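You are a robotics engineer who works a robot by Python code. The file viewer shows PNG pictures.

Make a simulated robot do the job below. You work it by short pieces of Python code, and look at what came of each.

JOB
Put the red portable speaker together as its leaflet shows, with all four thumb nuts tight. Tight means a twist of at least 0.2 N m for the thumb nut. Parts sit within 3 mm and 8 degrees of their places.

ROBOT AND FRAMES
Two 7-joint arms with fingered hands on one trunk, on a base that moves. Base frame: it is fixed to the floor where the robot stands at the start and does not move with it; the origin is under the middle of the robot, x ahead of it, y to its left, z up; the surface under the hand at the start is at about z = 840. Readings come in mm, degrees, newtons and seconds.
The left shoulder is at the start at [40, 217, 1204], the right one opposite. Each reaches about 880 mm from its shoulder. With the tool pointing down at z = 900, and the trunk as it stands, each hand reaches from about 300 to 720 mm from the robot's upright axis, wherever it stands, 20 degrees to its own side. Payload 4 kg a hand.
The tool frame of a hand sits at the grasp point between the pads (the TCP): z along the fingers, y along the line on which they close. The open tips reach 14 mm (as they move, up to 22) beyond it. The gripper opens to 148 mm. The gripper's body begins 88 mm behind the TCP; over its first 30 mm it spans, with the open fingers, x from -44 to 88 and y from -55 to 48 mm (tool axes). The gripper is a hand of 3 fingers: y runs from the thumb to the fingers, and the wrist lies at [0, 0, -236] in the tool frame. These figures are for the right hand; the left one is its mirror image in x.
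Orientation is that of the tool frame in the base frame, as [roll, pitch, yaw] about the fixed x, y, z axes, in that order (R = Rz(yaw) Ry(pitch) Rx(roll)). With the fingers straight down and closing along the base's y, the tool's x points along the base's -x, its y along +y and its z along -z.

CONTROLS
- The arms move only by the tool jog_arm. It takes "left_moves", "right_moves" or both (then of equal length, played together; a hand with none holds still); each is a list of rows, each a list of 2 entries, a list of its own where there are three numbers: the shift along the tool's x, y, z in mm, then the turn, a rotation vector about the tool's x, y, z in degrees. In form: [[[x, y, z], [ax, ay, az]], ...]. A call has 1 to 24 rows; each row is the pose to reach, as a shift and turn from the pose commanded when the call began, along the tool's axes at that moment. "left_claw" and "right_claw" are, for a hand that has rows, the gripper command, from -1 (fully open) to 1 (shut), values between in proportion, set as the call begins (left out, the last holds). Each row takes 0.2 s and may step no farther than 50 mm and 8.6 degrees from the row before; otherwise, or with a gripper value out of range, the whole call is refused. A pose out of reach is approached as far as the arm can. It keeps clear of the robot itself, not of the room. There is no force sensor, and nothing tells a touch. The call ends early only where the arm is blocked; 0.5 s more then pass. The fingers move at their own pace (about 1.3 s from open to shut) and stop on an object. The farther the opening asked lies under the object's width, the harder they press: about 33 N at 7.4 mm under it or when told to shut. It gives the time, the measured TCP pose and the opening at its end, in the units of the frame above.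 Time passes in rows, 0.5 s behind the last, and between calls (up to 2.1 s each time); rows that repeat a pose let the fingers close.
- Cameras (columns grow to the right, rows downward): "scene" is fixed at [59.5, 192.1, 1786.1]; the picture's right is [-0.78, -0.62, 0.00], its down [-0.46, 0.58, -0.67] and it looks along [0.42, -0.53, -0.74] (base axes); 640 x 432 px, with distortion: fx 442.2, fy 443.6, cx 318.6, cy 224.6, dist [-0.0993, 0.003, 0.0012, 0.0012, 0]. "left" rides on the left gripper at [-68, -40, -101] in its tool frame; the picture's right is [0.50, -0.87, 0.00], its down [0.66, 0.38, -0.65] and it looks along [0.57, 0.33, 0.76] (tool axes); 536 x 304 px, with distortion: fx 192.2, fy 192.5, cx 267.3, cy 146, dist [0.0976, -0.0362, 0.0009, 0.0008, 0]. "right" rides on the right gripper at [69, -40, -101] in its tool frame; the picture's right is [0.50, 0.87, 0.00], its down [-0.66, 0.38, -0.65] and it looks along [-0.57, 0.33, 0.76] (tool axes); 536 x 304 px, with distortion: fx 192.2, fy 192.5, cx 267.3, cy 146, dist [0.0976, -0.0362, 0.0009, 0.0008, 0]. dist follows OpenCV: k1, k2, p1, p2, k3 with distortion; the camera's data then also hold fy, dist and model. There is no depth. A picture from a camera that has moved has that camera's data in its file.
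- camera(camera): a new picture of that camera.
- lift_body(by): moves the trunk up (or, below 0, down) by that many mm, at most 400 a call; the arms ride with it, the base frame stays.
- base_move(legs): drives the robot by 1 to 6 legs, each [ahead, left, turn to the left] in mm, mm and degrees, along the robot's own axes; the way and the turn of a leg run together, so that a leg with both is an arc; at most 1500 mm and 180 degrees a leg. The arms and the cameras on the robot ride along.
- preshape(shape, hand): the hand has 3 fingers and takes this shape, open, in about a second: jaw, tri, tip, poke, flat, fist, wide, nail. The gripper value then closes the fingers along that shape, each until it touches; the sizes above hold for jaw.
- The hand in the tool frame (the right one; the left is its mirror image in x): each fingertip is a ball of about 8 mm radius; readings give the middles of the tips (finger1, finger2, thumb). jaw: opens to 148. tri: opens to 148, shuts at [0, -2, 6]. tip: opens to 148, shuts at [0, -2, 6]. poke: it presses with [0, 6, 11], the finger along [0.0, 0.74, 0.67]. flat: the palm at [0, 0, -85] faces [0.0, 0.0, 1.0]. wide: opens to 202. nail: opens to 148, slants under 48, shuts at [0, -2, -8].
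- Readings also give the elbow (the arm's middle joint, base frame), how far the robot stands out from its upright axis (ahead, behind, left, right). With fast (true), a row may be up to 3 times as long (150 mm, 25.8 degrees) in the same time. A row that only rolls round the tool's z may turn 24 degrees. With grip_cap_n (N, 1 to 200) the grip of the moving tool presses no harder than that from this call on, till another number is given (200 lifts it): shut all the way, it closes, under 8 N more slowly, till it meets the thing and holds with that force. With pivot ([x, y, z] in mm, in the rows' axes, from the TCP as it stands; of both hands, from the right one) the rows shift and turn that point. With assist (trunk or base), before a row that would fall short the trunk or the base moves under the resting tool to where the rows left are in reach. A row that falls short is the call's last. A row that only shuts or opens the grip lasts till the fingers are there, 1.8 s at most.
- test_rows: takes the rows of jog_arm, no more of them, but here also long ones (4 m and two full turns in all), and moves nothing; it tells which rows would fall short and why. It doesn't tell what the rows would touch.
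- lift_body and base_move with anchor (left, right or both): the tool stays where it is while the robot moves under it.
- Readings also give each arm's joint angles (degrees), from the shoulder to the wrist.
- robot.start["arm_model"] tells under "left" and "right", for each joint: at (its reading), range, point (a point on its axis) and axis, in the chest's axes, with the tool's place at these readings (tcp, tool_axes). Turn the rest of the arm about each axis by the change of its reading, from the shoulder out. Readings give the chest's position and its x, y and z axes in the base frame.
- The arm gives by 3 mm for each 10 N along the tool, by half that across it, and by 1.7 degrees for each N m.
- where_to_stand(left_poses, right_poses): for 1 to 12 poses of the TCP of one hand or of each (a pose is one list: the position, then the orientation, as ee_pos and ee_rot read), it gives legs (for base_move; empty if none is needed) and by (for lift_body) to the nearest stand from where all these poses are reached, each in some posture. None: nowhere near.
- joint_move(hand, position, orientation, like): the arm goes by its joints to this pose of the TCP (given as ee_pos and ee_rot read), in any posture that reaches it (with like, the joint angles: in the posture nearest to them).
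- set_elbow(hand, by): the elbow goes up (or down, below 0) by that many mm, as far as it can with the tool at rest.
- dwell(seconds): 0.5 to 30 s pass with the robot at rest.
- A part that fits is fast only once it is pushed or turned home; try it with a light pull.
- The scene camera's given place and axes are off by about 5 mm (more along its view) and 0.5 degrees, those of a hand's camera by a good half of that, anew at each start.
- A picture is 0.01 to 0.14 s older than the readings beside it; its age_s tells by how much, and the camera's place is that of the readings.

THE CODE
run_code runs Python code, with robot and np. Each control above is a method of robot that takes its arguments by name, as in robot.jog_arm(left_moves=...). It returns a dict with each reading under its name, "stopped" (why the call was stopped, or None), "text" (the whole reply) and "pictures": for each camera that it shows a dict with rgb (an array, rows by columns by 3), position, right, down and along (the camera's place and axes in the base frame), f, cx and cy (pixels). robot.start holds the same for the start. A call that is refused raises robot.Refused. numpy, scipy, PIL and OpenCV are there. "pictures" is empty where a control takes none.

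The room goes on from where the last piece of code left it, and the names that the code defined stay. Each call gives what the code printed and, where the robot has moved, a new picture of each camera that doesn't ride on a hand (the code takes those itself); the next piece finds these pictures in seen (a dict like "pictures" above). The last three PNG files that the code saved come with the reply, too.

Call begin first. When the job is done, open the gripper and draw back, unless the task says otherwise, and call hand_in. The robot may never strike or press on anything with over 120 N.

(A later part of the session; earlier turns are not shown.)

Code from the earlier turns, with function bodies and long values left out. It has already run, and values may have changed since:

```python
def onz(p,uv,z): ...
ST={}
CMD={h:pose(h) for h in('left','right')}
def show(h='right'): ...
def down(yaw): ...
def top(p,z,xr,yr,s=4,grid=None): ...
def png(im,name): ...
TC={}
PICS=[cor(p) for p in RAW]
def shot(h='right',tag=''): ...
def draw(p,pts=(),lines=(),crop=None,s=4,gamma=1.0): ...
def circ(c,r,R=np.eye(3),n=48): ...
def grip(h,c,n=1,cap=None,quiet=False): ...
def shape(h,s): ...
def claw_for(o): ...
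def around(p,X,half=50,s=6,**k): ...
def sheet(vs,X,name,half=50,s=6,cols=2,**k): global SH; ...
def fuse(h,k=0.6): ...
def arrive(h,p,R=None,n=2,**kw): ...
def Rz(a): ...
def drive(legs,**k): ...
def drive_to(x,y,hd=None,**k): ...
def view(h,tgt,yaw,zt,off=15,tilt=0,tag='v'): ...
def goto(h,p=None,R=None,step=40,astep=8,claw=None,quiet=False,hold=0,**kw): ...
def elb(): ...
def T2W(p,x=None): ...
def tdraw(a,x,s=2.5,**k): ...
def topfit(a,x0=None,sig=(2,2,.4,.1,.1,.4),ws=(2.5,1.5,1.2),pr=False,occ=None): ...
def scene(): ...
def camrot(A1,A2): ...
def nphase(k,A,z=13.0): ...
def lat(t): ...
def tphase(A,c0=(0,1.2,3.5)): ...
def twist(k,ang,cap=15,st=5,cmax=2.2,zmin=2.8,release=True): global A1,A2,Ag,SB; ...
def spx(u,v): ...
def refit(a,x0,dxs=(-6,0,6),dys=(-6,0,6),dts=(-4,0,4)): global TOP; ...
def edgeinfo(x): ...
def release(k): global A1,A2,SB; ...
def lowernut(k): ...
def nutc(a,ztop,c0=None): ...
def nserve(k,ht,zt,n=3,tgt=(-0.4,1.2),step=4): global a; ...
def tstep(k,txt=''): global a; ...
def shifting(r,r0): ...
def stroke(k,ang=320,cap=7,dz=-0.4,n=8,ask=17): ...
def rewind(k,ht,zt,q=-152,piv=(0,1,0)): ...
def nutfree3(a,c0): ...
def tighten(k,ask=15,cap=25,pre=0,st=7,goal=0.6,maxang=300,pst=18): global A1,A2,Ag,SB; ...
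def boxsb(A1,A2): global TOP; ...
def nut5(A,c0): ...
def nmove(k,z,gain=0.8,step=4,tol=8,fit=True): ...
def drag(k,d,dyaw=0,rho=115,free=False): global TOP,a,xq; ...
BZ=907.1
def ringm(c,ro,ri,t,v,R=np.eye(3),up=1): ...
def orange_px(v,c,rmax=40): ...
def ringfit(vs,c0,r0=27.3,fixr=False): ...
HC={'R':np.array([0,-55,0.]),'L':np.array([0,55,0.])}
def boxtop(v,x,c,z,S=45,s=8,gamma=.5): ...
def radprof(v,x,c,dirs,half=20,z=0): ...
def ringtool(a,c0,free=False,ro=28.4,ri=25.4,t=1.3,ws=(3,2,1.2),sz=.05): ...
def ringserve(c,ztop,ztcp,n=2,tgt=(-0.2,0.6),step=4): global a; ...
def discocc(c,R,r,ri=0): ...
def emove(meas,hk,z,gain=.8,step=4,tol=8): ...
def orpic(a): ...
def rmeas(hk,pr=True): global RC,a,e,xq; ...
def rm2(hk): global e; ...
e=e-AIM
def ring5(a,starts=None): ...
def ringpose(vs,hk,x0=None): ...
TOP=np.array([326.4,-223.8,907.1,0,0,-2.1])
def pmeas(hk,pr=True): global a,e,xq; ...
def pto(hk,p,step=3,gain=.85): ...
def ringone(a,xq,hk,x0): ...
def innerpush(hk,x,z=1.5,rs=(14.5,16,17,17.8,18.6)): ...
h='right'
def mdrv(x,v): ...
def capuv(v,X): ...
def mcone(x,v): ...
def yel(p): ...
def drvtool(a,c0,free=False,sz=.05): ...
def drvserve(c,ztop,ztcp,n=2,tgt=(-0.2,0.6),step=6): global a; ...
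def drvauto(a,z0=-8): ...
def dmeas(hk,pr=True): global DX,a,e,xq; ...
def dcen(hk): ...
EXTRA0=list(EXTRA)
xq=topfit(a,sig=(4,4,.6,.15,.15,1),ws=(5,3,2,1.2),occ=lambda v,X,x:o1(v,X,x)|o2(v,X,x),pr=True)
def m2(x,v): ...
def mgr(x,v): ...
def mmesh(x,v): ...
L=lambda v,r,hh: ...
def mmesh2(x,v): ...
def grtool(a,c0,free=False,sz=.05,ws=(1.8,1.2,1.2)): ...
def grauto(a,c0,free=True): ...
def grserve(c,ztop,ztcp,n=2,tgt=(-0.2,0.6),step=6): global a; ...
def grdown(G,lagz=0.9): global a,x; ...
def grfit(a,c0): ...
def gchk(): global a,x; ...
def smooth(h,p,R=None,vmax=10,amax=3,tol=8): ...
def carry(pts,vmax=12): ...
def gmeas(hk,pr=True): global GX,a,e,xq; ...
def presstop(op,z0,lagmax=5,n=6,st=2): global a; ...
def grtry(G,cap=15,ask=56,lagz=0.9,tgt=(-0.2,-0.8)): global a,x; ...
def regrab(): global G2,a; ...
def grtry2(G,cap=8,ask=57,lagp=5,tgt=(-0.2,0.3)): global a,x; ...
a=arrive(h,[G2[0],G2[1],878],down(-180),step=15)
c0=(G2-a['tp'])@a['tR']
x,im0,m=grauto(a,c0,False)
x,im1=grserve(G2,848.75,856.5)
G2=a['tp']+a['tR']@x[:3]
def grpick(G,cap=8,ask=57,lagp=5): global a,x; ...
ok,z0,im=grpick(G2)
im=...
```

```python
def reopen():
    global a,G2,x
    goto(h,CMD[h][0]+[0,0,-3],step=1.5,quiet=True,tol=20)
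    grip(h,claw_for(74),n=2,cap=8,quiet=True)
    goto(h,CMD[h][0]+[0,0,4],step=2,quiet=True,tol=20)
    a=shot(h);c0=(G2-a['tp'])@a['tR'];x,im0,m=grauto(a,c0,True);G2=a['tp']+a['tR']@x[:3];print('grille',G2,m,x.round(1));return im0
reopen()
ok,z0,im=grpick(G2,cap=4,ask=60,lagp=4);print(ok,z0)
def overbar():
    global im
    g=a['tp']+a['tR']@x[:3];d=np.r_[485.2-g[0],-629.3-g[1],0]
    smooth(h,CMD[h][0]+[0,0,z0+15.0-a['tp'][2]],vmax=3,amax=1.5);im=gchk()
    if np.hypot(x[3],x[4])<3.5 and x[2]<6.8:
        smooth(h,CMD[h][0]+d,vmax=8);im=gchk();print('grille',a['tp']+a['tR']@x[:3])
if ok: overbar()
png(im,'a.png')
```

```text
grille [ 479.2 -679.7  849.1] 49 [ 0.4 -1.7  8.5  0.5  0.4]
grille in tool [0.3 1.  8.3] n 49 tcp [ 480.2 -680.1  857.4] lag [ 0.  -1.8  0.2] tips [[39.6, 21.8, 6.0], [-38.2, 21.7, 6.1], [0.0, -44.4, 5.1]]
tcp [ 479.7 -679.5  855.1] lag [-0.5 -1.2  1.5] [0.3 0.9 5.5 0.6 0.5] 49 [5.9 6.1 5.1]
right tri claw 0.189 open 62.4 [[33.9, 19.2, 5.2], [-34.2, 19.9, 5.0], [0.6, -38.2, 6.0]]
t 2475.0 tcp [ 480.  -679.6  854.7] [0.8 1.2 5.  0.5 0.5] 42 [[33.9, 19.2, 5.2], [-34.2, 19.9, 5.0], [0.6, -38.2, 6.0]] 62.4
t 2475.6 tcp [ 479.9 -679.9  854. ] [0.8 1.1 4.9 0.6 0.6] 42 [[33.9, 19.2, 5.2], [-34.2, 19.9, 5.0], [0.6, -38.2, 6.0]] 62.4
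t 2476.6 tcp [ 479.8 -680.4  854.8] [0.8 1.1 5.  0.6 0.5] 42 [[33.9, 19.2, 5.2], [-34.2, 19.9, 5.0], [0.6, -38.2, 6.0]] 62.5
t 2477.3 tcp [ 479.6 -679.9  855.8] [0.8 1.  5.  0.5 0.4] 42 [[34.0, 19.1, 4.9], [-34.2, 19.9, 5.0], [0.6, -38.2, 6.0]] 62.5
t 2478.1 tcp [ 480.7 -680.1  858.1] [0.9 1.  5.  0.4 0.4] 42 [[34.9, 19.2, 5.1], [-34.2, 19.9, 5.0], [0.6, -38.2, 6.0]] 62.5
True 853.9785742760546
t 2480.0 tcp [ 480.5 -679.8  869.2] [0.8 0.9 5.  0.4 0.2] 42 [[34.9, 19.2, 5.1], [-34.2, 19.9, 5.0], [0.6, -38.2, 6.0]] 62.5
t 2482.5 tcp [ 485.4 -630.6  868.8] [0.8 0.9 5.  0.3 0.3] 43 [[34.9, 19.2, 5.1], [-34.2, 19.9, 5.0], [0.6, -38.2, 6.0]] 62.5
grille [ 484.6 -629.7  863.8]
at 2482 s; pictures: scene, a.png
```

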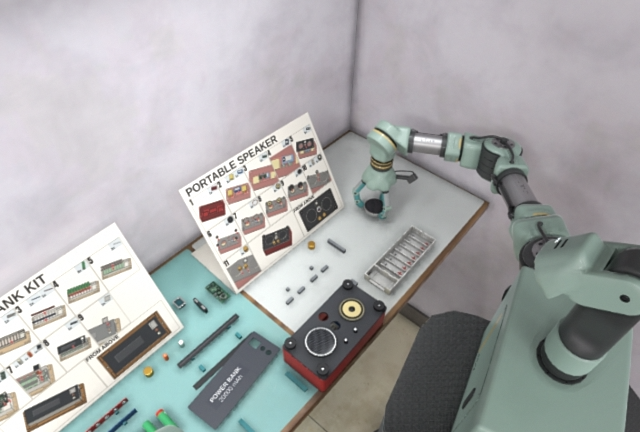

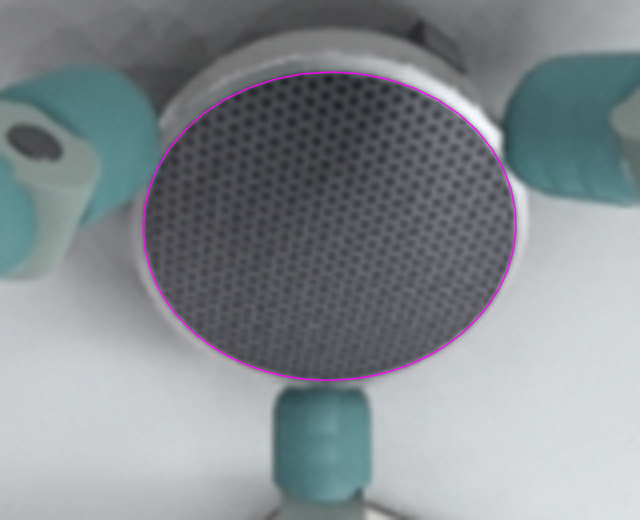

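```python
def barpts(c,ang=-2.7,L=60.2,Wd=8,z=851.3):
    P=np.array([[-L/2,-Wd/2,0],[L/2,-Wd/2,0],[L/2,Wd/2,0],[-L/2,Wd/2,0],[-L/2,-Wd/2,0]])@Rz(ang).T
    return P+[c[0],c[1],z]
g=a['tp']+a['tR']@x[:3]
B=barpts([481.2,-629.3]);B0=barpts([481.2,-629.3],z=839.3)
im=draw(a,lines=[B,B0,circ(g-[0,0,9.4],33.4)],crop=(258,55,338,115),s=10,gamma=.7)
png(np.hstack([im,draw(a,crop=(258,55,338,115),s=10,gamma=.7)]),'a.png')
```

```text
at 2482 s; pictures: a.png
```

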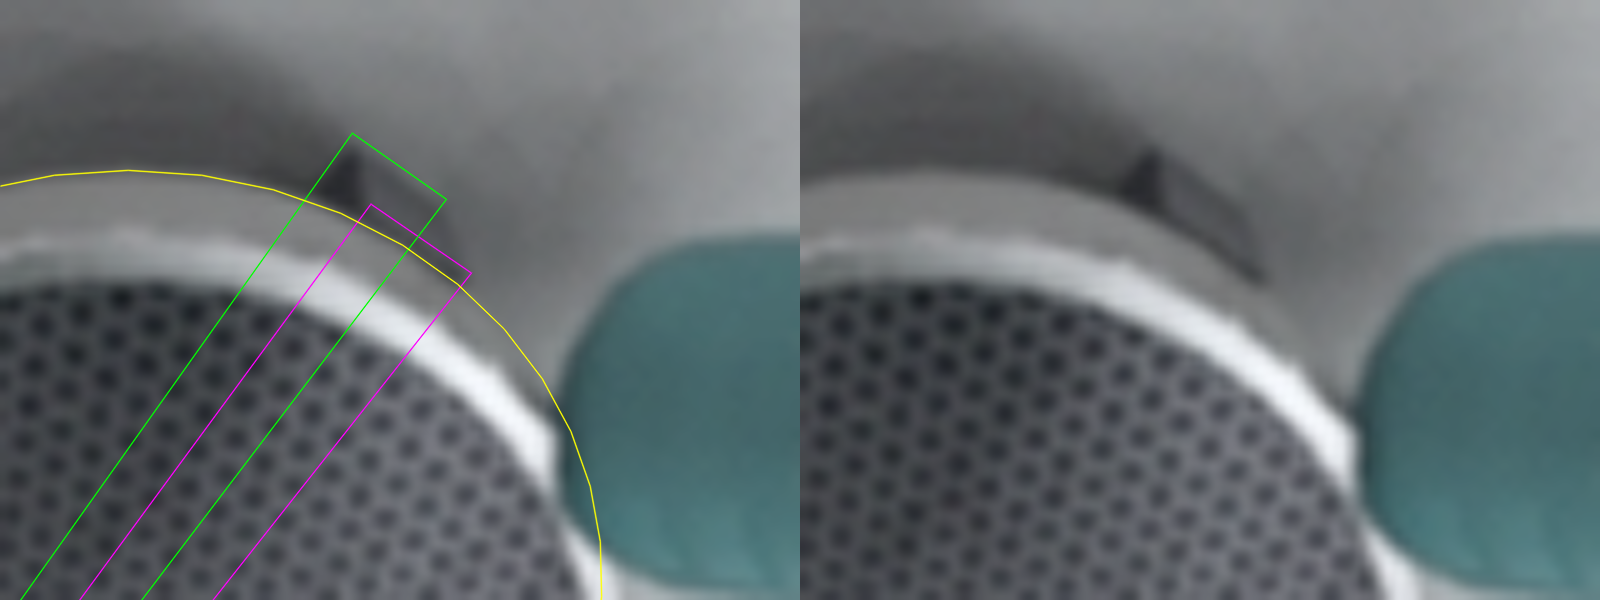

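```python
tg=np.array([482.2,-629.3])
for i in range(12):
    g=a['tp']+a['tR']@x[:3];d=(tg-g[:2])*(.8 if i<3 else .3)
    goto(h,CMD[h][0]+np.r_[d,-1.0 if i<3 else -1.5],quiet=True,tol=20)
    a=shot(h);x,im,m=grfit(a,[x[0],x[1],x[2]-1]);g=a['tp']+a['tR']@x[:3]
    print('grille',g.round(1),'tcp z %.1f'%a['tp'][2],'lag',(a['tp']-CMD[h][0]).round(1),x.round(1),m,a['opening'])
    if np.hypot(x[3]-.4,x[4]-.3)>1.2 or x[2]<3.5 or (a['tp']-CMD[h][0])[2]>2.5: break
png(im,'a.png')
```

```text
grille [ 482.  -628.2  863.5] tcp z 868.5 lag [-0.8 -0.8  0.9] [0.9 0.8 5.  0.3 0.3] 43 62.5
grille [ 482.8 -629.6  862. ] tcp z 867.0 lag [-0.2 -1.3  0.3] [0.9 0.8 5.  0.3 0.2] 42 62.5
grille [ 482.  -629.5  860.1] tcp z 865.1 lag [-0.6 -1.5 -0.5] [0.8 0.9 5.  0.4 0.3] 43 62.5
grille [ 482.2 -629.4  859.9] tcp z 864.9 lag [-0.4 -1.5  0.8] [0.8 0.9 5.  0.4 0.3] 43 62.5
grille [ 482.3 -629.   858.7] tcp z 863.7 lag [-0.3 -1.1  1.1] [0.8 0.9 5.  0.4 0.3] 43 62.5
grille [ 482.1 -629.5  855.9] tcp z 860.8 lag [-0.5 -1.5 -0.3] [0.8 0.9 5.  0.3 0.3] 43 62.5
grille [ 482.7 -629.5  855.1] tcp z 860.1 lag [ 0.1 -1.6  0.5] [0.8 0.9 5.  0.4 0.4] 43 62.5
grille [ 481.7 -628.9  853.4] tcp z 858.2 lag [-0.8 -1.   0.1] [0.8 0.9 4.8 0.6 0.6] 41 62.3
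grille [ 482.1 -628.6  853.1] tcp z 856.9 lag [-0.6 -0.7  0.3] [0.8 1.  3.9 0.4 0.5] 44 61.9
grille [ 482.5 -628.5  853.2] tcp z 855.1 lag [-0.4 -0.4  0. ] [ 0.6  1.   2.  -1.   0.4] 45 62.2
at 2488 s; pictures: scene, a.png
```

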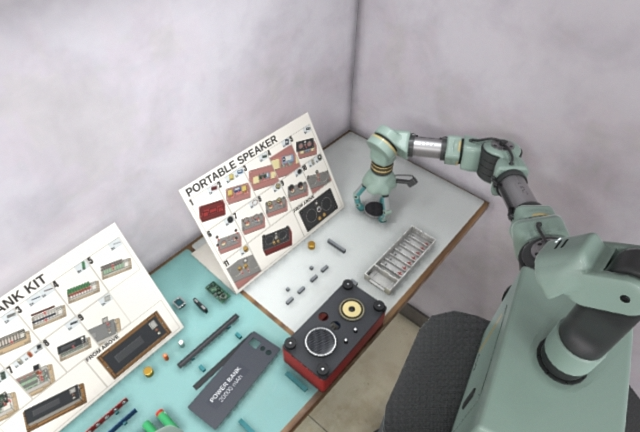

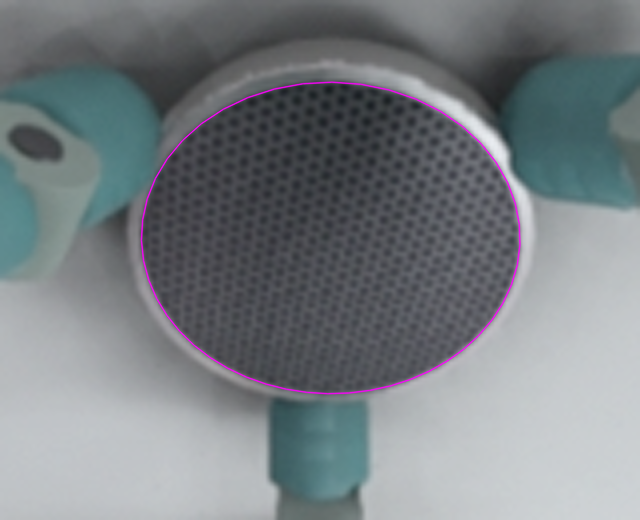

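```python
def gchk():
    global a,x
    a=shot(h);x,im,m=grfit(a,[x[0],x[1],x[2]-1]);print('t',ST['clock'],'tcp',a['tp'].round(1),x.round(2),m,a['tips'].tolist(),a['opening']);return im
grip(h,claw_for(57),n=2,cap=8);gchk()
for i in range(4):
    goto(h,CMD[h][0]+[0,0,3.5],step=2,quiet=True,tol=20);im=gchk()
goto(h,CMD[h][0]+[0,0,5],step=3,quiet=True);im=gchk()
x_ref=x.copy()
for d,st in (([-45,0,0],15),([0,0,-8],4),([0,0,8],4),([0,30,0],15)):
    goto(h,CMD[h][0]+d,step=st,quiet=True);im=gchk()
    if np.abs(x-x_ref).max()>1.5: break
png(im,'a.png')
```

```text
right tri claw 0.23 open 61.0 [[34.2, 18.8, 4.4], [-33.4, 19.1, 6.1], [-0.1, -36.9, 5.0]]
t 2488.2 tcp [ 483.1 -629.7  854.7] [ 0.7  1.3  1.6 -0.7  0.3] 45 [[34.2, 18.8, 4.4], [-33.4, 19.1, 6.1], [-0.1, -36.9, 5.0]] 61.0
t 2489.0 tcp [ 483.2 -630.4  858.5] [ 0.9  1.5  2.  -0.8  0.3] 44 [[34.2, 18.8, 4.4], [-33.4, 19.1, 6.1], [-0.1, -36.9, 5.0]] 60.9
t 2489.7 tcp [ 481.7 -631.4  861.4] [ 0.9  1.4  1.9 -0.8  0.4] 45 [[34.2, 18.8, 4.4], [-33.4, 19.1, 6.1], [-0.1, -36.9, 5.0]] 60.9
t 2490.4 tcp [ 483.  -631.   867.4] [ 0.9  1.5  1.9 -0.8  0.3] 45 [[34.2, 18.8, 4.4], [-33.4, 19.1, 6.1], [-0.1, -36.9, 5.0]] 60.9
t 2491.1 tcp [ 482.8 -630.8  869.6] [ 0.9  1.5  2.  -0.9  0.3] 45 [[34.2, 18.8, 4.4], [-33.4, 19.1, 6.1], [-0.1, -36.9, 5.0]] 60.9
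t 2492.1 tcp [ 482.1 -630.   874.1] [ 0.6  1.5  1.8 -1.   0.2] 44 [[32.8, 19.4, 4.4], [-34.1, 19.3, 5.7], [-0.1, -36.9, 5.0]] 61.2
t 2493.1 tcp [ 437.6 -631.   874.6] [ 1.   1.5  1.9 -1.2 -0.4] 44 [[34.1, 19.1, 4.8], [-33.1, 20.0, 5.1], [-0.1, -36.9, 5.0]] 60.9
t 2493.9 tcp [ 438.6 -630.6  866.4] [ 0.9  1.6  1.9 -1.2 -0.3] 44 [[34.1, 19.1, 4.8], [-33.1, 20.0, 5.1], [-0.1, -35.7, 4.7]] 60.9
t 2494.7 tcp [ 437.9 -630.1  874.1] [ 0.9  1.6  1.9 -1.2 -0.2] 44 [[34.1, 19.1, 4.8], [-33.1, 20.0, 5.1], [-0.1, -35.7, 4.7]] 60.9
t 2495.5 tcp [ 440.2 -602.1  874.1] [ 0.9  1.6  1.9 -1.1 -0.3] 44 [[34.1, 19.1, 4.8], [-33.1, 20.0, 5.1], [-0.1, -35.7, 4.7]] 60.9
at 2495 s; pictures: scene, a.png
```

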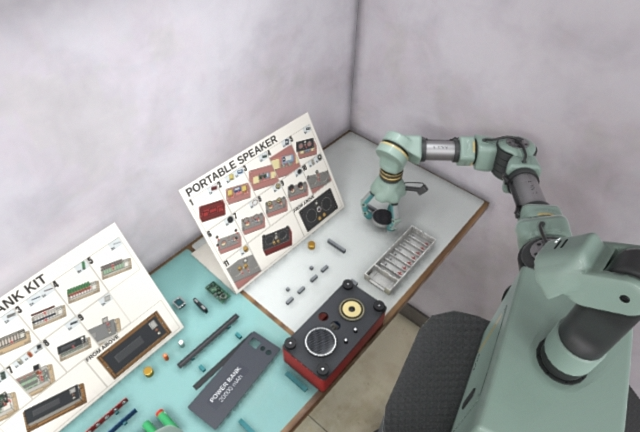

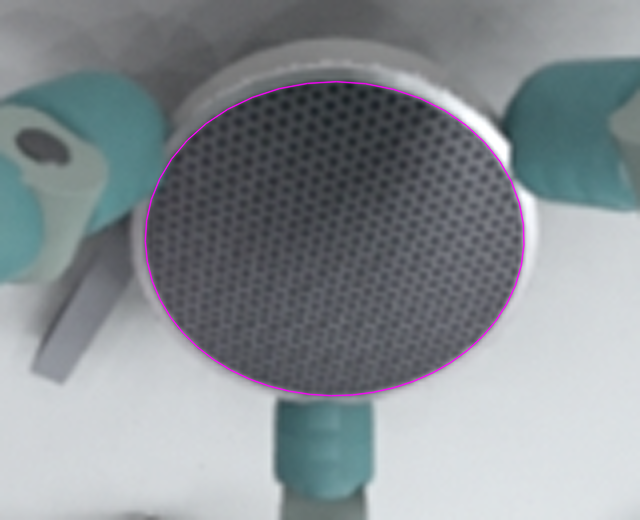

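```python
def carry(pts,vmax=12):
    x0=x.copy()
    for p,yw in pts:
        smooth(h,p,down(yw),vmax=vmax);im=gchk()
        if np.abs(x-x0).max()>2: print('SLIP');return False
    return True
W=T2W(HC['R'],TOP)
ok=carry([([440,-570,885],-172),([440,-440,887],-172),([430,-410,948],-172),([W[0],W[1],948],-172)])
EXTRA=EXTRA0+[circ([0,55.1,9.2],30.88,n=36)]
GX=x.copy();fuse(h,.8);gmeas('R')
emove(gmeas,'R',16);im=emove(gmeas,'R',10)
print(elb());png(tdraw(a,xq,s=2),'a.png')
```

```text
t 2497.4 tcp [ 439.6 -570.8  885.3] [ 0.9  1.5  1.9 -1.2 -0.3] 45 [[34.1, 19.1, 4.8], [-33.1, 20.0, 5.1], [0.0, -37.3, 4.9]] 60.9
t 2501.2 tcp [ 439.6 -441.2  886.8] [ 0.6  1.3  2.  -1.7 -0.2] 45 [[34.1, 19.1, 4.8], [-33.1, 20.0, 5.1], [0.0, -36.2, 7.0]] 60.3
t 2504.3 tcp [ 429.2 -410.7  947.4] [ 0.6  1.3  2.  -1.8 -0.3] 44 [[33.3, 18.5, 6.0], [-33.1, 20.0, 5.1], [0.0, -36.2, 7.0]] 60.2
t 2509.8 tcp [ 323.5 -279.9  947.4] [ 0.5  1.3  2.2 -1.3 -0.8] 44 [[32.8, 18.8, 6.5], [-33.1, 20.0, 5.1], [0.0, -36.2, 7.0]] 59.7
bottom - seat [-0.12 -0.5  28.35] zvis 28.4 lean [-0.5 -1.1] | in tool [ 0.5  1.3  2.1 -1.2 -0.7] 44 lag [-0.2 -0.2 -0.1] box d [-1.3  0.7  0.2 -0.1] n 64 59.7
bottom - seat [-0.47 -0.15 15.52] zvis 15.8 lean [-0.3 -1.3] | in tool [ 0.5  1.3  2.2 -1.4 -0.6] 44 lag [-0.3 -0.3 -0.5] box d [-1.   0.7  0.1 -0.1] n 79 59.7
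bottom - seat [ 0.58 -0.36 10.37] zvis 9.9 lean [-0.3 -1.2] | in tool [ 0.5  1.3  2.1 -1.3 -0.5] 44 lag [ 0.6 -0.9 -0.2] box d [-0.6  0.5  0.8 -0.3] n 81 59.7
345
at 2512 s; pictures: scene, a.png
```

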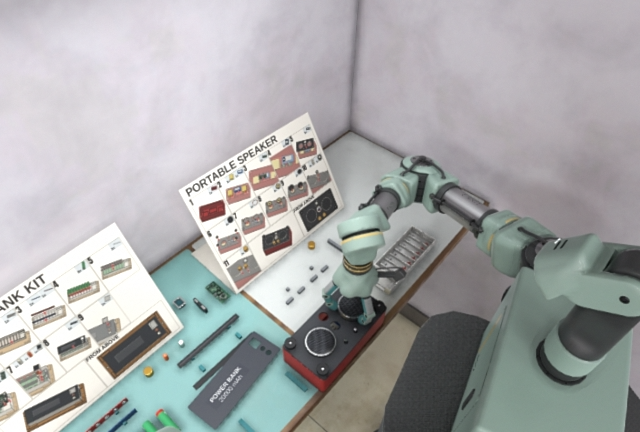

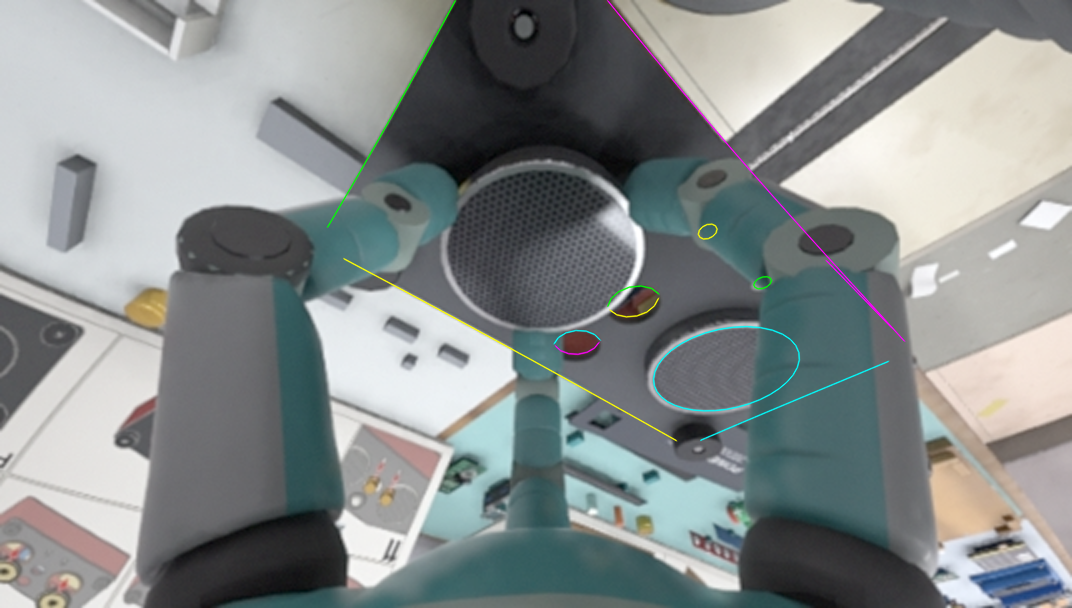

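```python
def gm2(hk):
    im=gmeas(hk);e[0]+=0.2;return im
e[0]+=0.2
for z in (7,5.5,4.3,3.4):
    im=emove(gm2,'R',z,gain=.7,tol=20)
for i in range(3):
    if np.abs(e[:2]).max()<0.45 and e[2]<3.9: break
    im=emove(gm2,'R',3.3,gain=.7,tol=20)
png(im,'a.png')
```

```text
bottom - seat [-0.94  0.05  8.37] zvis 8.0 lean [-0.4 -1.2] | in tool [ 0.5  1.3  2.1 -1.3 -0.6] 44 lag [ 0.3 -0.5  1.2] box d [-0.   0.6  0.8 -0.1] n 81 59.7
bottom - seat [-0.64  0.47  4.32] zvis 4.6 lean [-0.3 -1.3] | in tool [ 0.5  1.3  2.1 -1.3 -0.5] 44 lag [0.1 0.4 0. ] box d [-0.   1.2  0.1 -0.1] n 81 59.7
bottom - seat [0.82 0.11 3.57] zvis 4.0 lean [ 0.2 -0.8] | in tool [-0.   1.3  2.3 -1.   0.2] 44 lag [-0.2  0.4 -0.5] box d [-0.9  1.2 -0.1 -0.3] n 80 59.6
bottom - seat [0.6  0.03 3.56] zvis 4.1 lean [ 0.2 -0.8] | in tool [ 0.   1.2  2.4 -1.   0.1] 44 lag [ 0.5  0.4 -0.3] box d [-0.9  1.2 -0.2 -0.1] n 79 59.6
bottom - seat [-0.03 -0.19  3.5 ] zvis 4.3 lean [ 0.2 -0.8] | in tool [ 0.   1.2  2.3 -1.   0.1] 44 lag [ 0.6  0.2 -0.2] box d [-0.8  1.2 -0.4 -0.1] n 76 59.6
at 2514 s; pictures: scene, a.png
```

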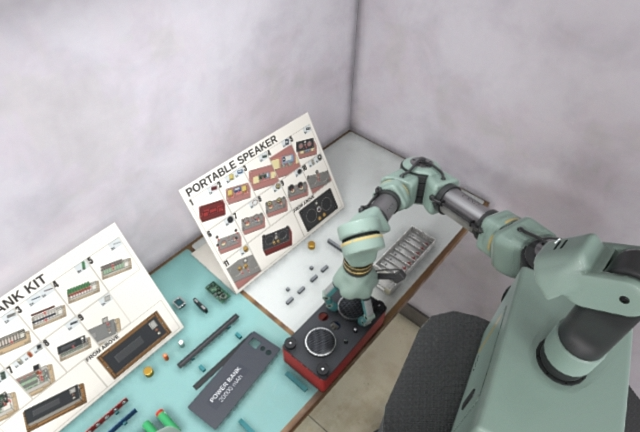

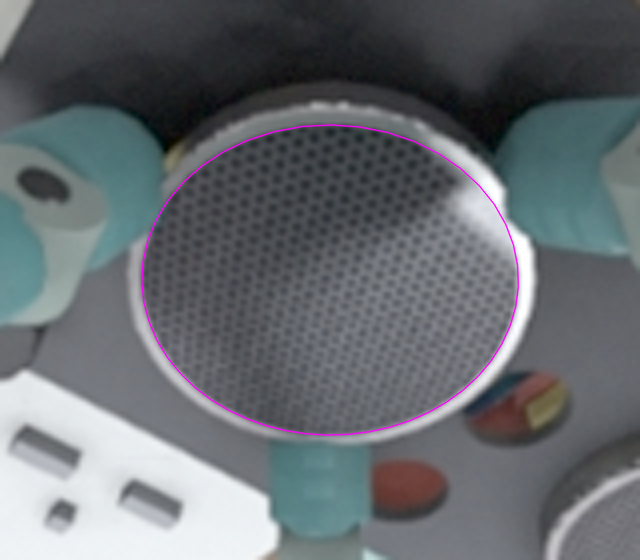

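```python
for i in range(3):
    goto(h,CMD[h][0]+np.r_[Rz(TOP[5])[:2,:2]@(-.5*e[:2]),-0.9],quiet=True,tol=20);im=gm2('R')
    if (a['tp']-CMD[h][0])[2]>0.7: break
grip(h,claw_for(71),n=2,cap=8)
a=shot(h);GX,im1,m=grfit(a,[GX[0],GX[1],GX[2]]);im1=gmeas('R')
png(im1,'a.png')
```

```text
bottom - seat [0.32 1.7  3.49] zvis 3.2 lean [ 0.5 -0.6] | in tool [-0.1  1.3  1.4 -0.9  0.3] 41 lag [ 0.9 -0.  -0.2] box d [-1.  -0.8  0.8 -0. ] n 68 57.4
bottom - seat [-0.55 -2.17  4.58] zvis 4.1 lean [ 0.8 -3.3] | in tool [ 0.2  0.2  1.3 -3.4  0.3] 44 lag [ 0.5 -0.5  1.7] box d [-0.7  1.   1.  -0.1] n 78 56.3
right tri claw 0.041 open 70.7 [[37.2, 21.7, 5.9], [-36.7, 21.9, 4.7], [0.1, -42.9, 5.8]]
bottom - seat [-0.24 -2.81  2.16] zvis 1.4 lean [-1.2 -3.3] | in tool [ 0.2 -1.   3.3 -3.1 -1.7] 49 lag [ 0.4 -0.   1.2] box d [-0.6  1.   1.2 -0.2] n 94 70.7
at 2517 s; pictures: scene, a.png
```

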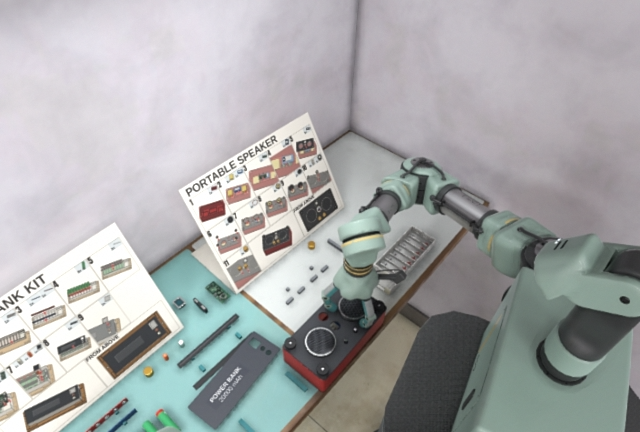

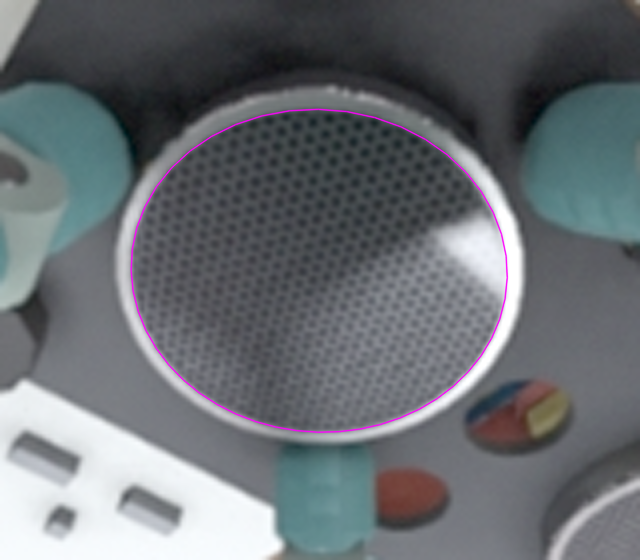

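```python
goto(h,CMD[h][0]+[0,0,1.3],quiet=True,tol=20);gmeas('R')
for i in range(7):
    d=np.r_[-e[:2]]/max(np.linalg.norm(e[:2]),1e-6);d=.6*d+.4*np.array([-0.17,0.98]);d/=np.linalg.norm(d)
    goto(h,CMD[h][0]+np.r_[Rz(TOP[5])[:2,:2]@d*0.9,0],quiet=True,tol=20);im=gmeas('R')
    if np.hypot(GX[3]-.4,GX[4]-.4)<1.2 or e[1]>0.3: break
png(im,'a.png')
```

```text
bottom - seat [-0.09 -0.23  1.28] zvis 2.0 lean [-1.2 -3.3] | in tool [-0.1 -1.   4.  -3.2 -1.8] 49 lag [-0.4  0.6 -0.2] box d [-1.6 -1.   0.1  0.2] n 78 71.3
bottom - seat [-0.33 -2.85  1.76] zvis 1.6 lean [-1.1 -3.2] | in tool [-0.2 -1.1  4.  -3.2 -1.7] 48 lag [-0.5 -0.8  0.3] box d [-0.7  1.   0.5 -0.2] n 101 71.3
bottom - seat [-0.32 -2.88  1.81] zvis 1.5 lean [-1.  -3.1] | in tool [ 0.1 -1.4  3.8 -3.1 -1.6] 48 lag [-0.2 -1.4  0.1] box d [-0.7  1.   0.6 -0.2] n 100 71.3
bottom - seat [-0.31 -2.71  0.71] zvis 1.4 lean [-1.2 -3.2] | in tool [ 0.6 -3.1  3.8 -3.1 -1.7] 46 lag [ 0.6  0.4 -1. ] box d [-0.1  1.8 -0.3 -0.1] n 96 71.3
bottom - seat [-0.37 -2.46  1.26] zvis 1.4 lean [-1.2 -2.9] | in tool [ 0.9 -3.2  4.7 -2.8 -1.7] 46 lag [ 1.1 -1.1  0.5] box d [ 0.1  0.7  0.2 -0.1] n 97 71.3
bottom - seat [-0.42 -1.14  0.26] zvis 0.8 lean [-1.6 -1.8] | in tool [ 0.7 -3.1  5.2 -1.7 -2. ] 46 lag [ 0.2 -0.3 -0.1] box d [-0.4  1.  -0.2 -0.2] n 100 71.4
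bottom - seat [-0.56 -1.03  0.36] zvis 0.9 lean [-1.6 -1.6] | in tool [ 0.9 -3.1  5.  -1.6 -1.9] 46 lag [ 0.2 -1.  -0.1] box d [-0.4  1.1 -0.2 -0.2] n 100 71.4
bottom - seat [-0.08 -0.21 -1.5 ] zvis -1.1 lean [0.1 0.3] | in tool [ 1.6 -3.1  6.5  0.1  0.1] 46 lag [ 1.3 -1.3 -0.5] box d [-0.3  0.5 -0.1 -0.3] n 97 71.4
at 2521 s; pictures: scene, a.png
```

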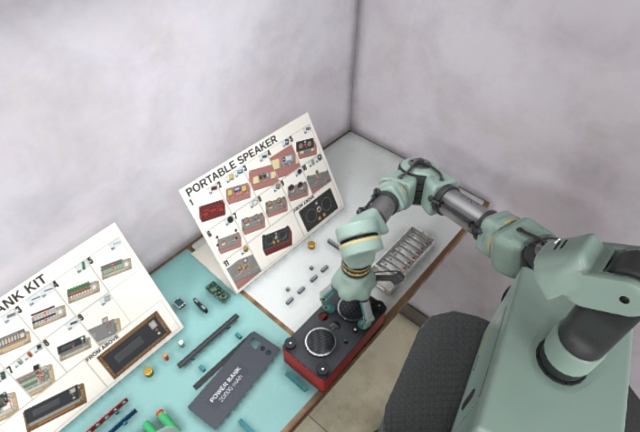

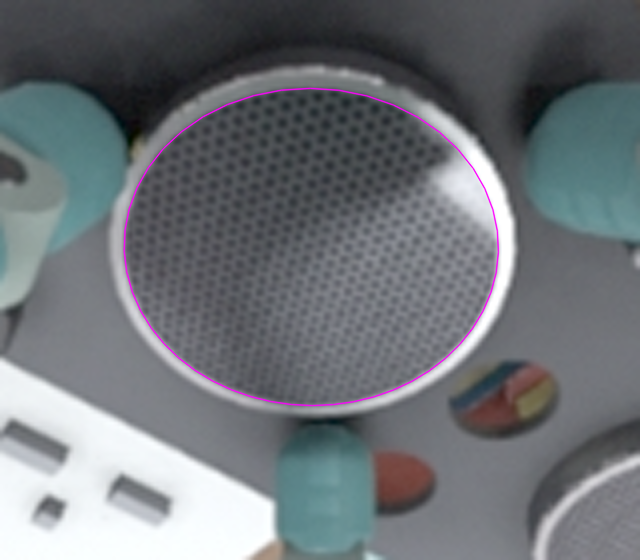

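```python
goto(h,CMD[h][0]+a['tR']@np.array([1.5,-3,0]),quiet=True,tol=20)
goto(h,CMD[h][0]+[0,0,18],step=5,quiet=True,tol=20)
presstop(40,27,lagmax=4.5)
grip(h,claw_for(100),n=2,cap=8);GX=np.array([0,0,shot(h)['tp'][2]-BZ-9.4,0,0]);GX[:2]=((T2W(HC['R'],TOP)-a['tp'])@a['tR'])[:2];gmeas('R')
png(draw(a,crop=(128,5,468,205),s=3,gamma=.6),'a.png')
```

```text
tcp [ 322.7 -276.7   25.1] lag [0.3 0.3 0.1] [6.1 5.8 5.3]
tcp [ 323.1 -277.    23.5] lag [0.7 0.  0.5] [5.8 5.8 5.3]
tcp [ 323.5 -276.9   23.6] lag [1.1 0.1 2.6] [5.2 5.8 5.3]
tcp [ 324.  -276.9   24. ] lag [1.5 0.2 5. ] [5.2 6.2 5.3]
right tri claw -0.351 open 98.3 [[50.0, 28.9, 5.0], [-49.8, 28.0, 5.6], [0.2, -57.9, 6.2]]
bottom - seat [ 0.59  0.07 -1.72] zvis -1.3 lean [-0.2  0.1] | in tool [-0.6 -1.8 26.2 -0.  -0.2] 49 lag [ 1.5  1.1 -0.6] box d [ 0.1  1.  -0.2 -0.2] n 132 98.3
at 2529 s; pictures: scene, a.png
```

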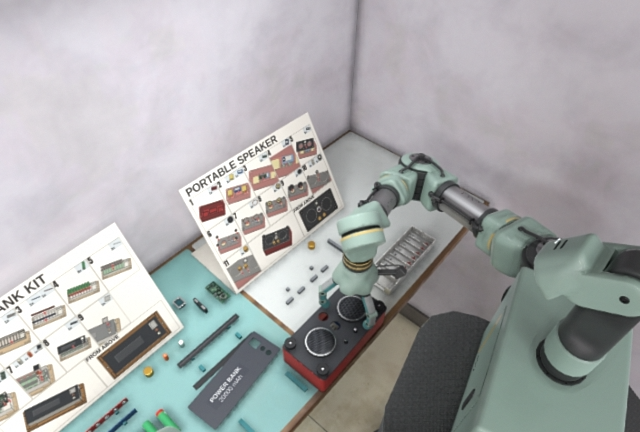

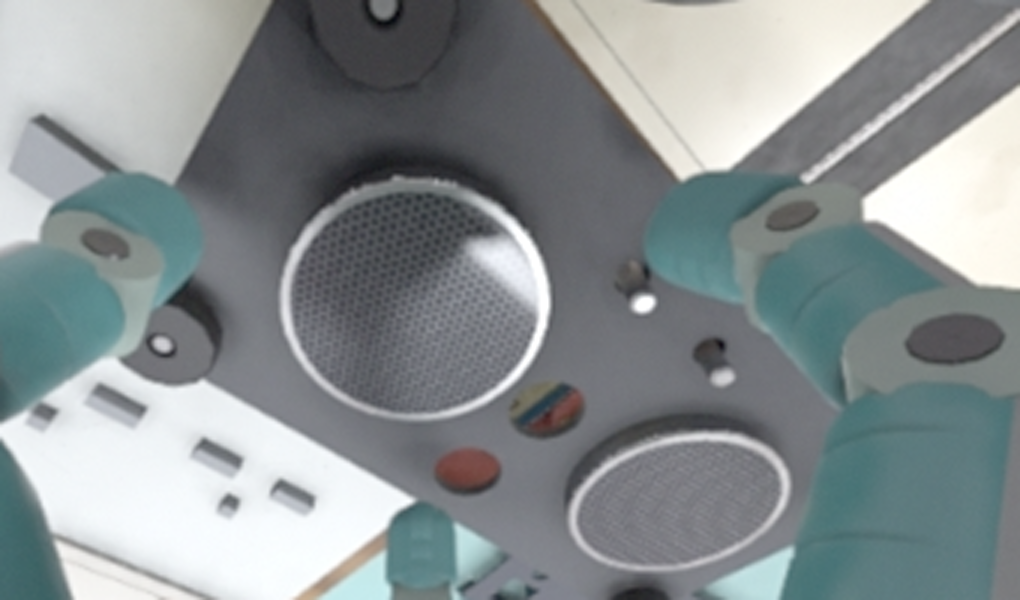

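```python
goto(h,[330,-270,990],down(-172),quiet=True)
shape(h,'jaw')
V=[]
goto(h,[400,-240,990],down(-100),quiet=True);goto(h,[440,-215,985],down(-57),quiet=True)
for el,D in ((36,215),(31,225),(27,240)):
    camW=T2W([3+D*np.cos(np.radians(el)),0,-2.5+D*np.sin(np.radians(el))],TOP)
    R=down(-57);p=camW-R@TC[h][0]
    print(p.round(0));
    if p[2]<905 or p[0]>470: continue
    goto(h,p,R,quiet=True,hold=2,step=20);V.append(shot(h,'peek'))
mod=[T2W(q,TOP) for q in ([-28,-7,-20],[-28,7,-20],[-46,7,-20],[-46,-7,-20],[-28,-7,-20])]
ims=[around(v,T2W([3,0,0],TOP),20,12,gamma=.6)[0] for v in V];ims2=[around(v,T2W([3,0,0],TOP),20,12,gamma=.6,lines=[mod])[0] for v in V]
png(np.vstack([np.hstack(ims),np.hstack(ims2)]),'a.png')
print([(v['id'],v['tag']) for v in PICS if 'mod' in v['tag']][-12:])
```

```text
[ 436. -196.  929.]
[ 454. -197.  919.]
[ 475. -198.  912.]
[(405, 'mod2'), (406, 'mod2'), (407, 'mod2'), (417, 'mod2'), (418, 'mod2'), (419, 'mod2'), (432, 'mod2'), (433, 'mod2'), (434, 'mod2'), (445, 'mod2'), (446, 'mod2'), (447, 'mod2')]
at 2537 s; pictures: scene, a.png
```

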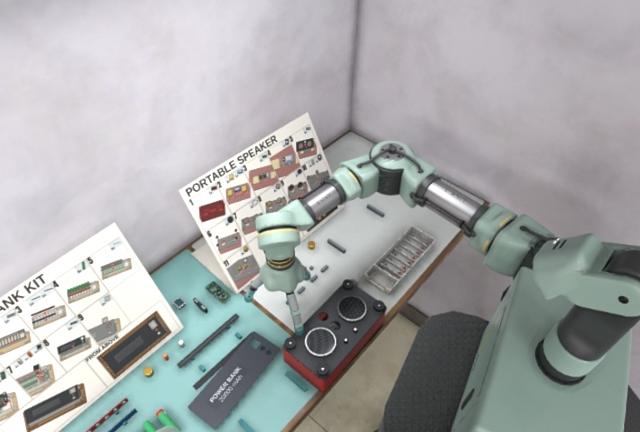

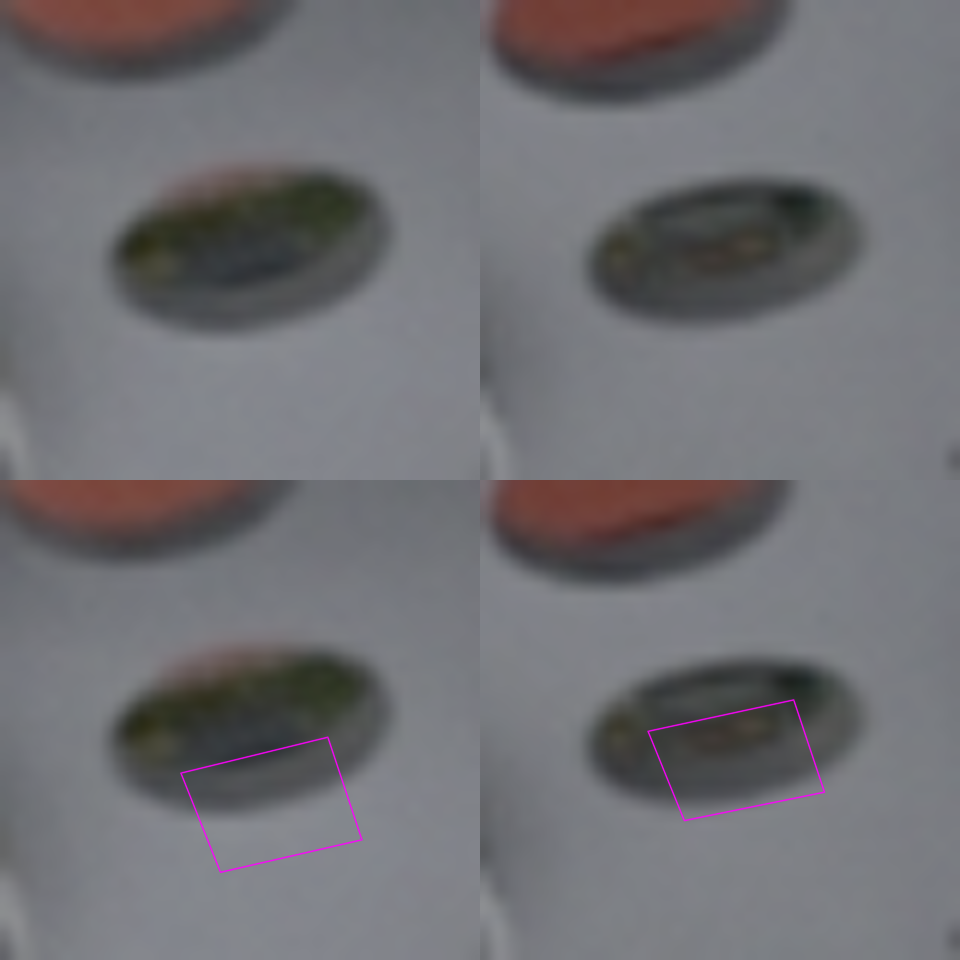

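```python
print(V[-1]['tp'],V[-1]['tp']-CMD[h][0])
goto(h,CMD[h][0]+[0,0,60],step=15,quiet=True)
C0=T2W([0,0,0],TOP)
EXTRA=EXTRA0+[circ([0,55.,9.0],30.88,n=36),circ([0,-55.,9.0],30.88,n=36)]
goto(h,[400,-224,985],down(-32),quiet=True)
v=view(h,C0,-32,965,30,tag='top');xq=topfit(v,sig=(4,4,.6,.15,.15,2),ws=(4,2.5,1.5,1.2),pr=True);print(xq-TOP)
old=[PICS[i] for i in (445,446,447)]
png(np.vstack([draw(o,crop=(168,20,368,200),s=3,gamma=.6) for o in old[:2]]),'b.png')
png(tdraw(v,xq,s=2),'a.png')
```

```text
[ 455.2 -197.5  919.4] [ 0.7 -0.5  0.5]
1585 [ 372. -226. 1067.] [  96.   28.  -90.  129. -120.  108.   18.]
fit [ 326.09 -223.21  907.22   -0.03   -0.27   -2.2 ] sd [0.05 0.06 0.08 0.06 0.1  0.05] n 140 med px 0.26
[-0.3  0.6  0.1 -0.  -0.3 -0.1]
at 2540 s; pictures: scene, b.png, a.png
```

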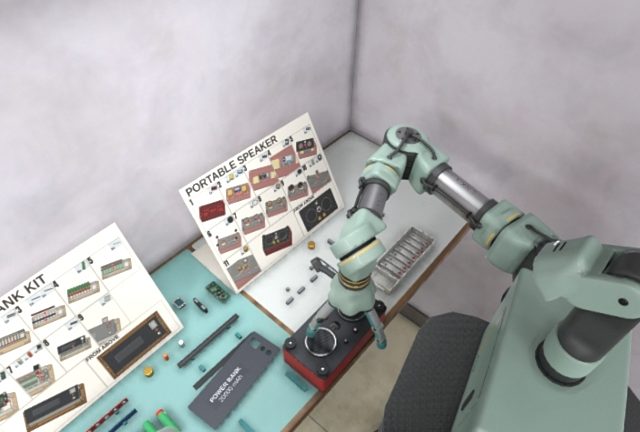

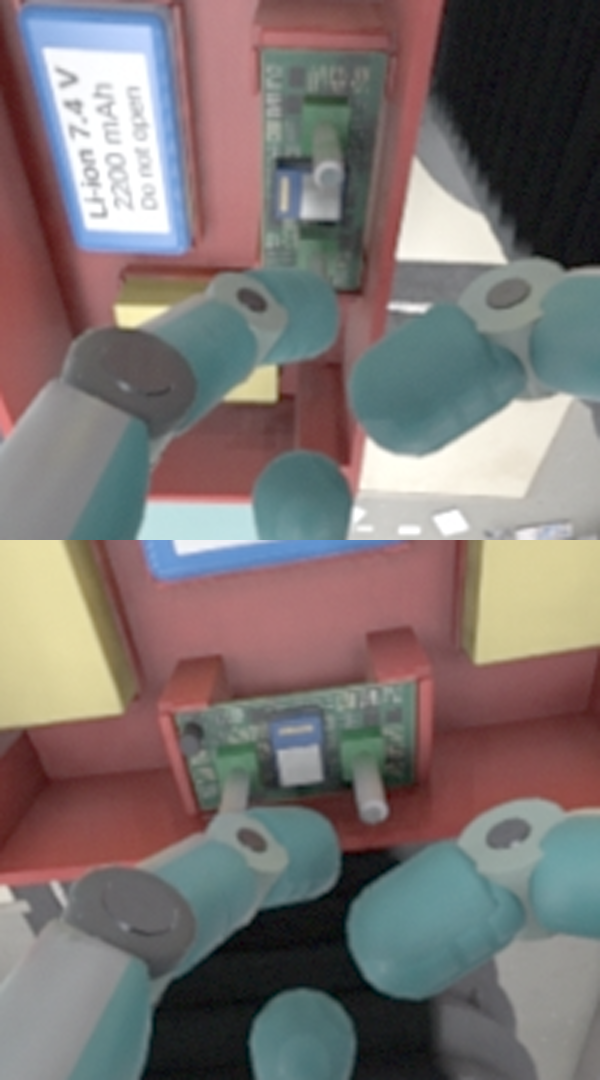

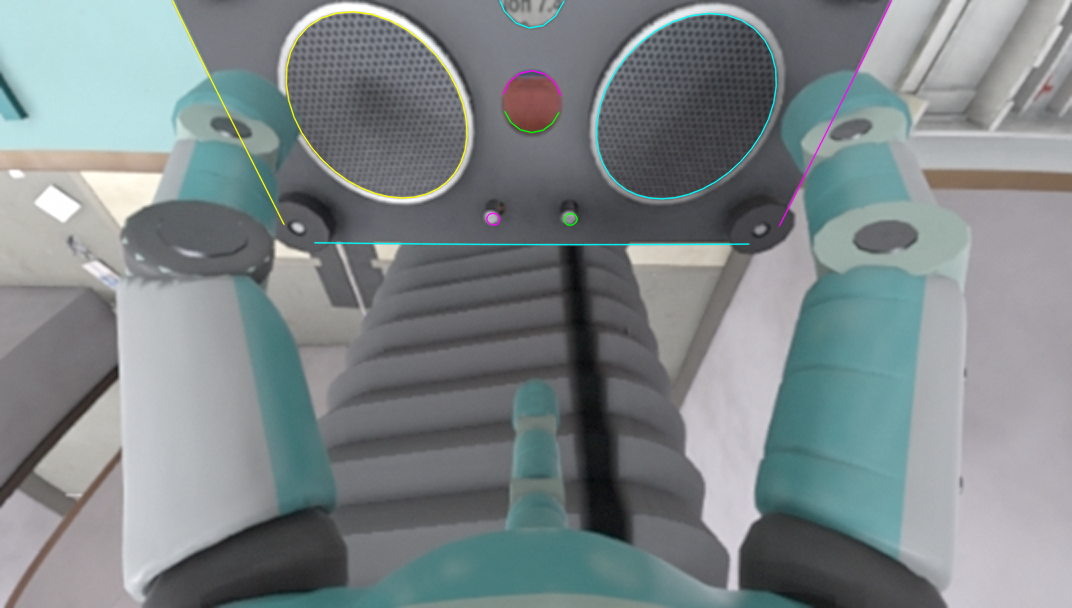

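```python
show('left');print(ST['robot x, y, heading'])
goto(h,[330,-200,1000],down(-100),quiet=True)
drive([[0,0,-9.7]]);drive_to(-83,-80);show('left');show('right')
```

```text
t=2540.3 left pos [ 260.2  210.2 1028.2] rot [179.9  -0.1 -52.5] open 147.9 q [ 129.   66. -121.  119. -108.  106.   43.] elb [  22.  364. 1269.] stopped None
[-65.0, -200.3, 9.7]
base [-63.2, -203.4, 0.3] stands [480.0, 276.0, 618.0, 403.0] None []
base [-85.8, -79.0, 0.5] stands [480.0, 276.0, 619.0, 402.0] None []
t=2545.6 left pos [ 303.1  275.1 1027.6] rot [179.9  -0.2 -62. ] open 147.9 q [ 130.   66. -121.  119. -108.  106.   43.] elb [  94.  464. 1271.] stopped None
t=2545.6 right pos [ 304.8 -142.  1001.4] rot [ 179.7   -0.4 -109.6] open 148.0 q [  93.   25.  -81.  119. -123.  120.   74.] elb [ 301. -421. 1199.] stopped None
at 2546 s; pictures: scene
```

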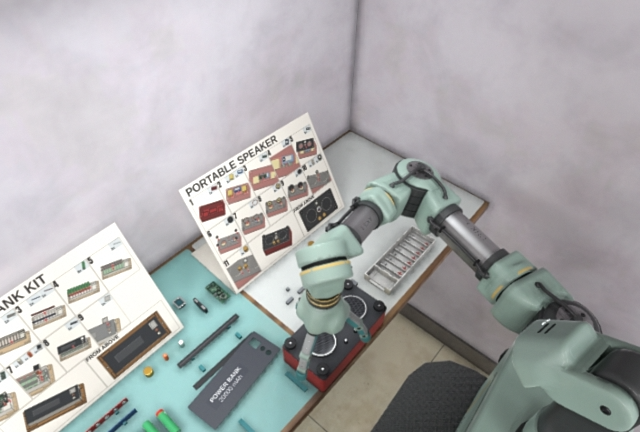

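```python
goto('left',[290,420,1045],quiet=True);show('left')
grip(h,claw_for(70),n=3,cap=8)
goto(h,[335,0,985],down(-92),quiet=True)
V=[]
a=arrive(h,[349,100,915],down(-92),step=25);V.append(a)
goto(h,[349,100,925],down(-150),quiet=True,hold=2);V.append(shot(h,'tube'))
goto(h,[335,40,905],down(-150),quiet=True,hold=2);V.append(shot(h,'tube'))
sheet(V,[349,100,862],'a.png',half=35,s=8,cols=3,gamma=.7)
png(draw(V[0],s=2,gamma=.8),'b.png')
```

```text
t=2546.8 left pos [ 292.5  416.9 1045.6] rot [179.8  -0.3 -62. ] open 147.9 q [ 138.   79. -125.  104. -123.  125.    7.] elb [  26.  492. 1229.] stopped None
right jaw claw 0.054 open 69.9 [[36.4, 22.5, 6.3], [-37.2, 21.2, 5.6], [0.7, -42.2, 6.3]]
arrive right [348.9 101.1 914.2] err [-0.1  1.1 -0.8] [ 0.1  0.  -0.1] q [  88.  -14.  -91.   73. -126.  107.   55.]
at 2557 s; pictures: scene, a.png, b.png
```

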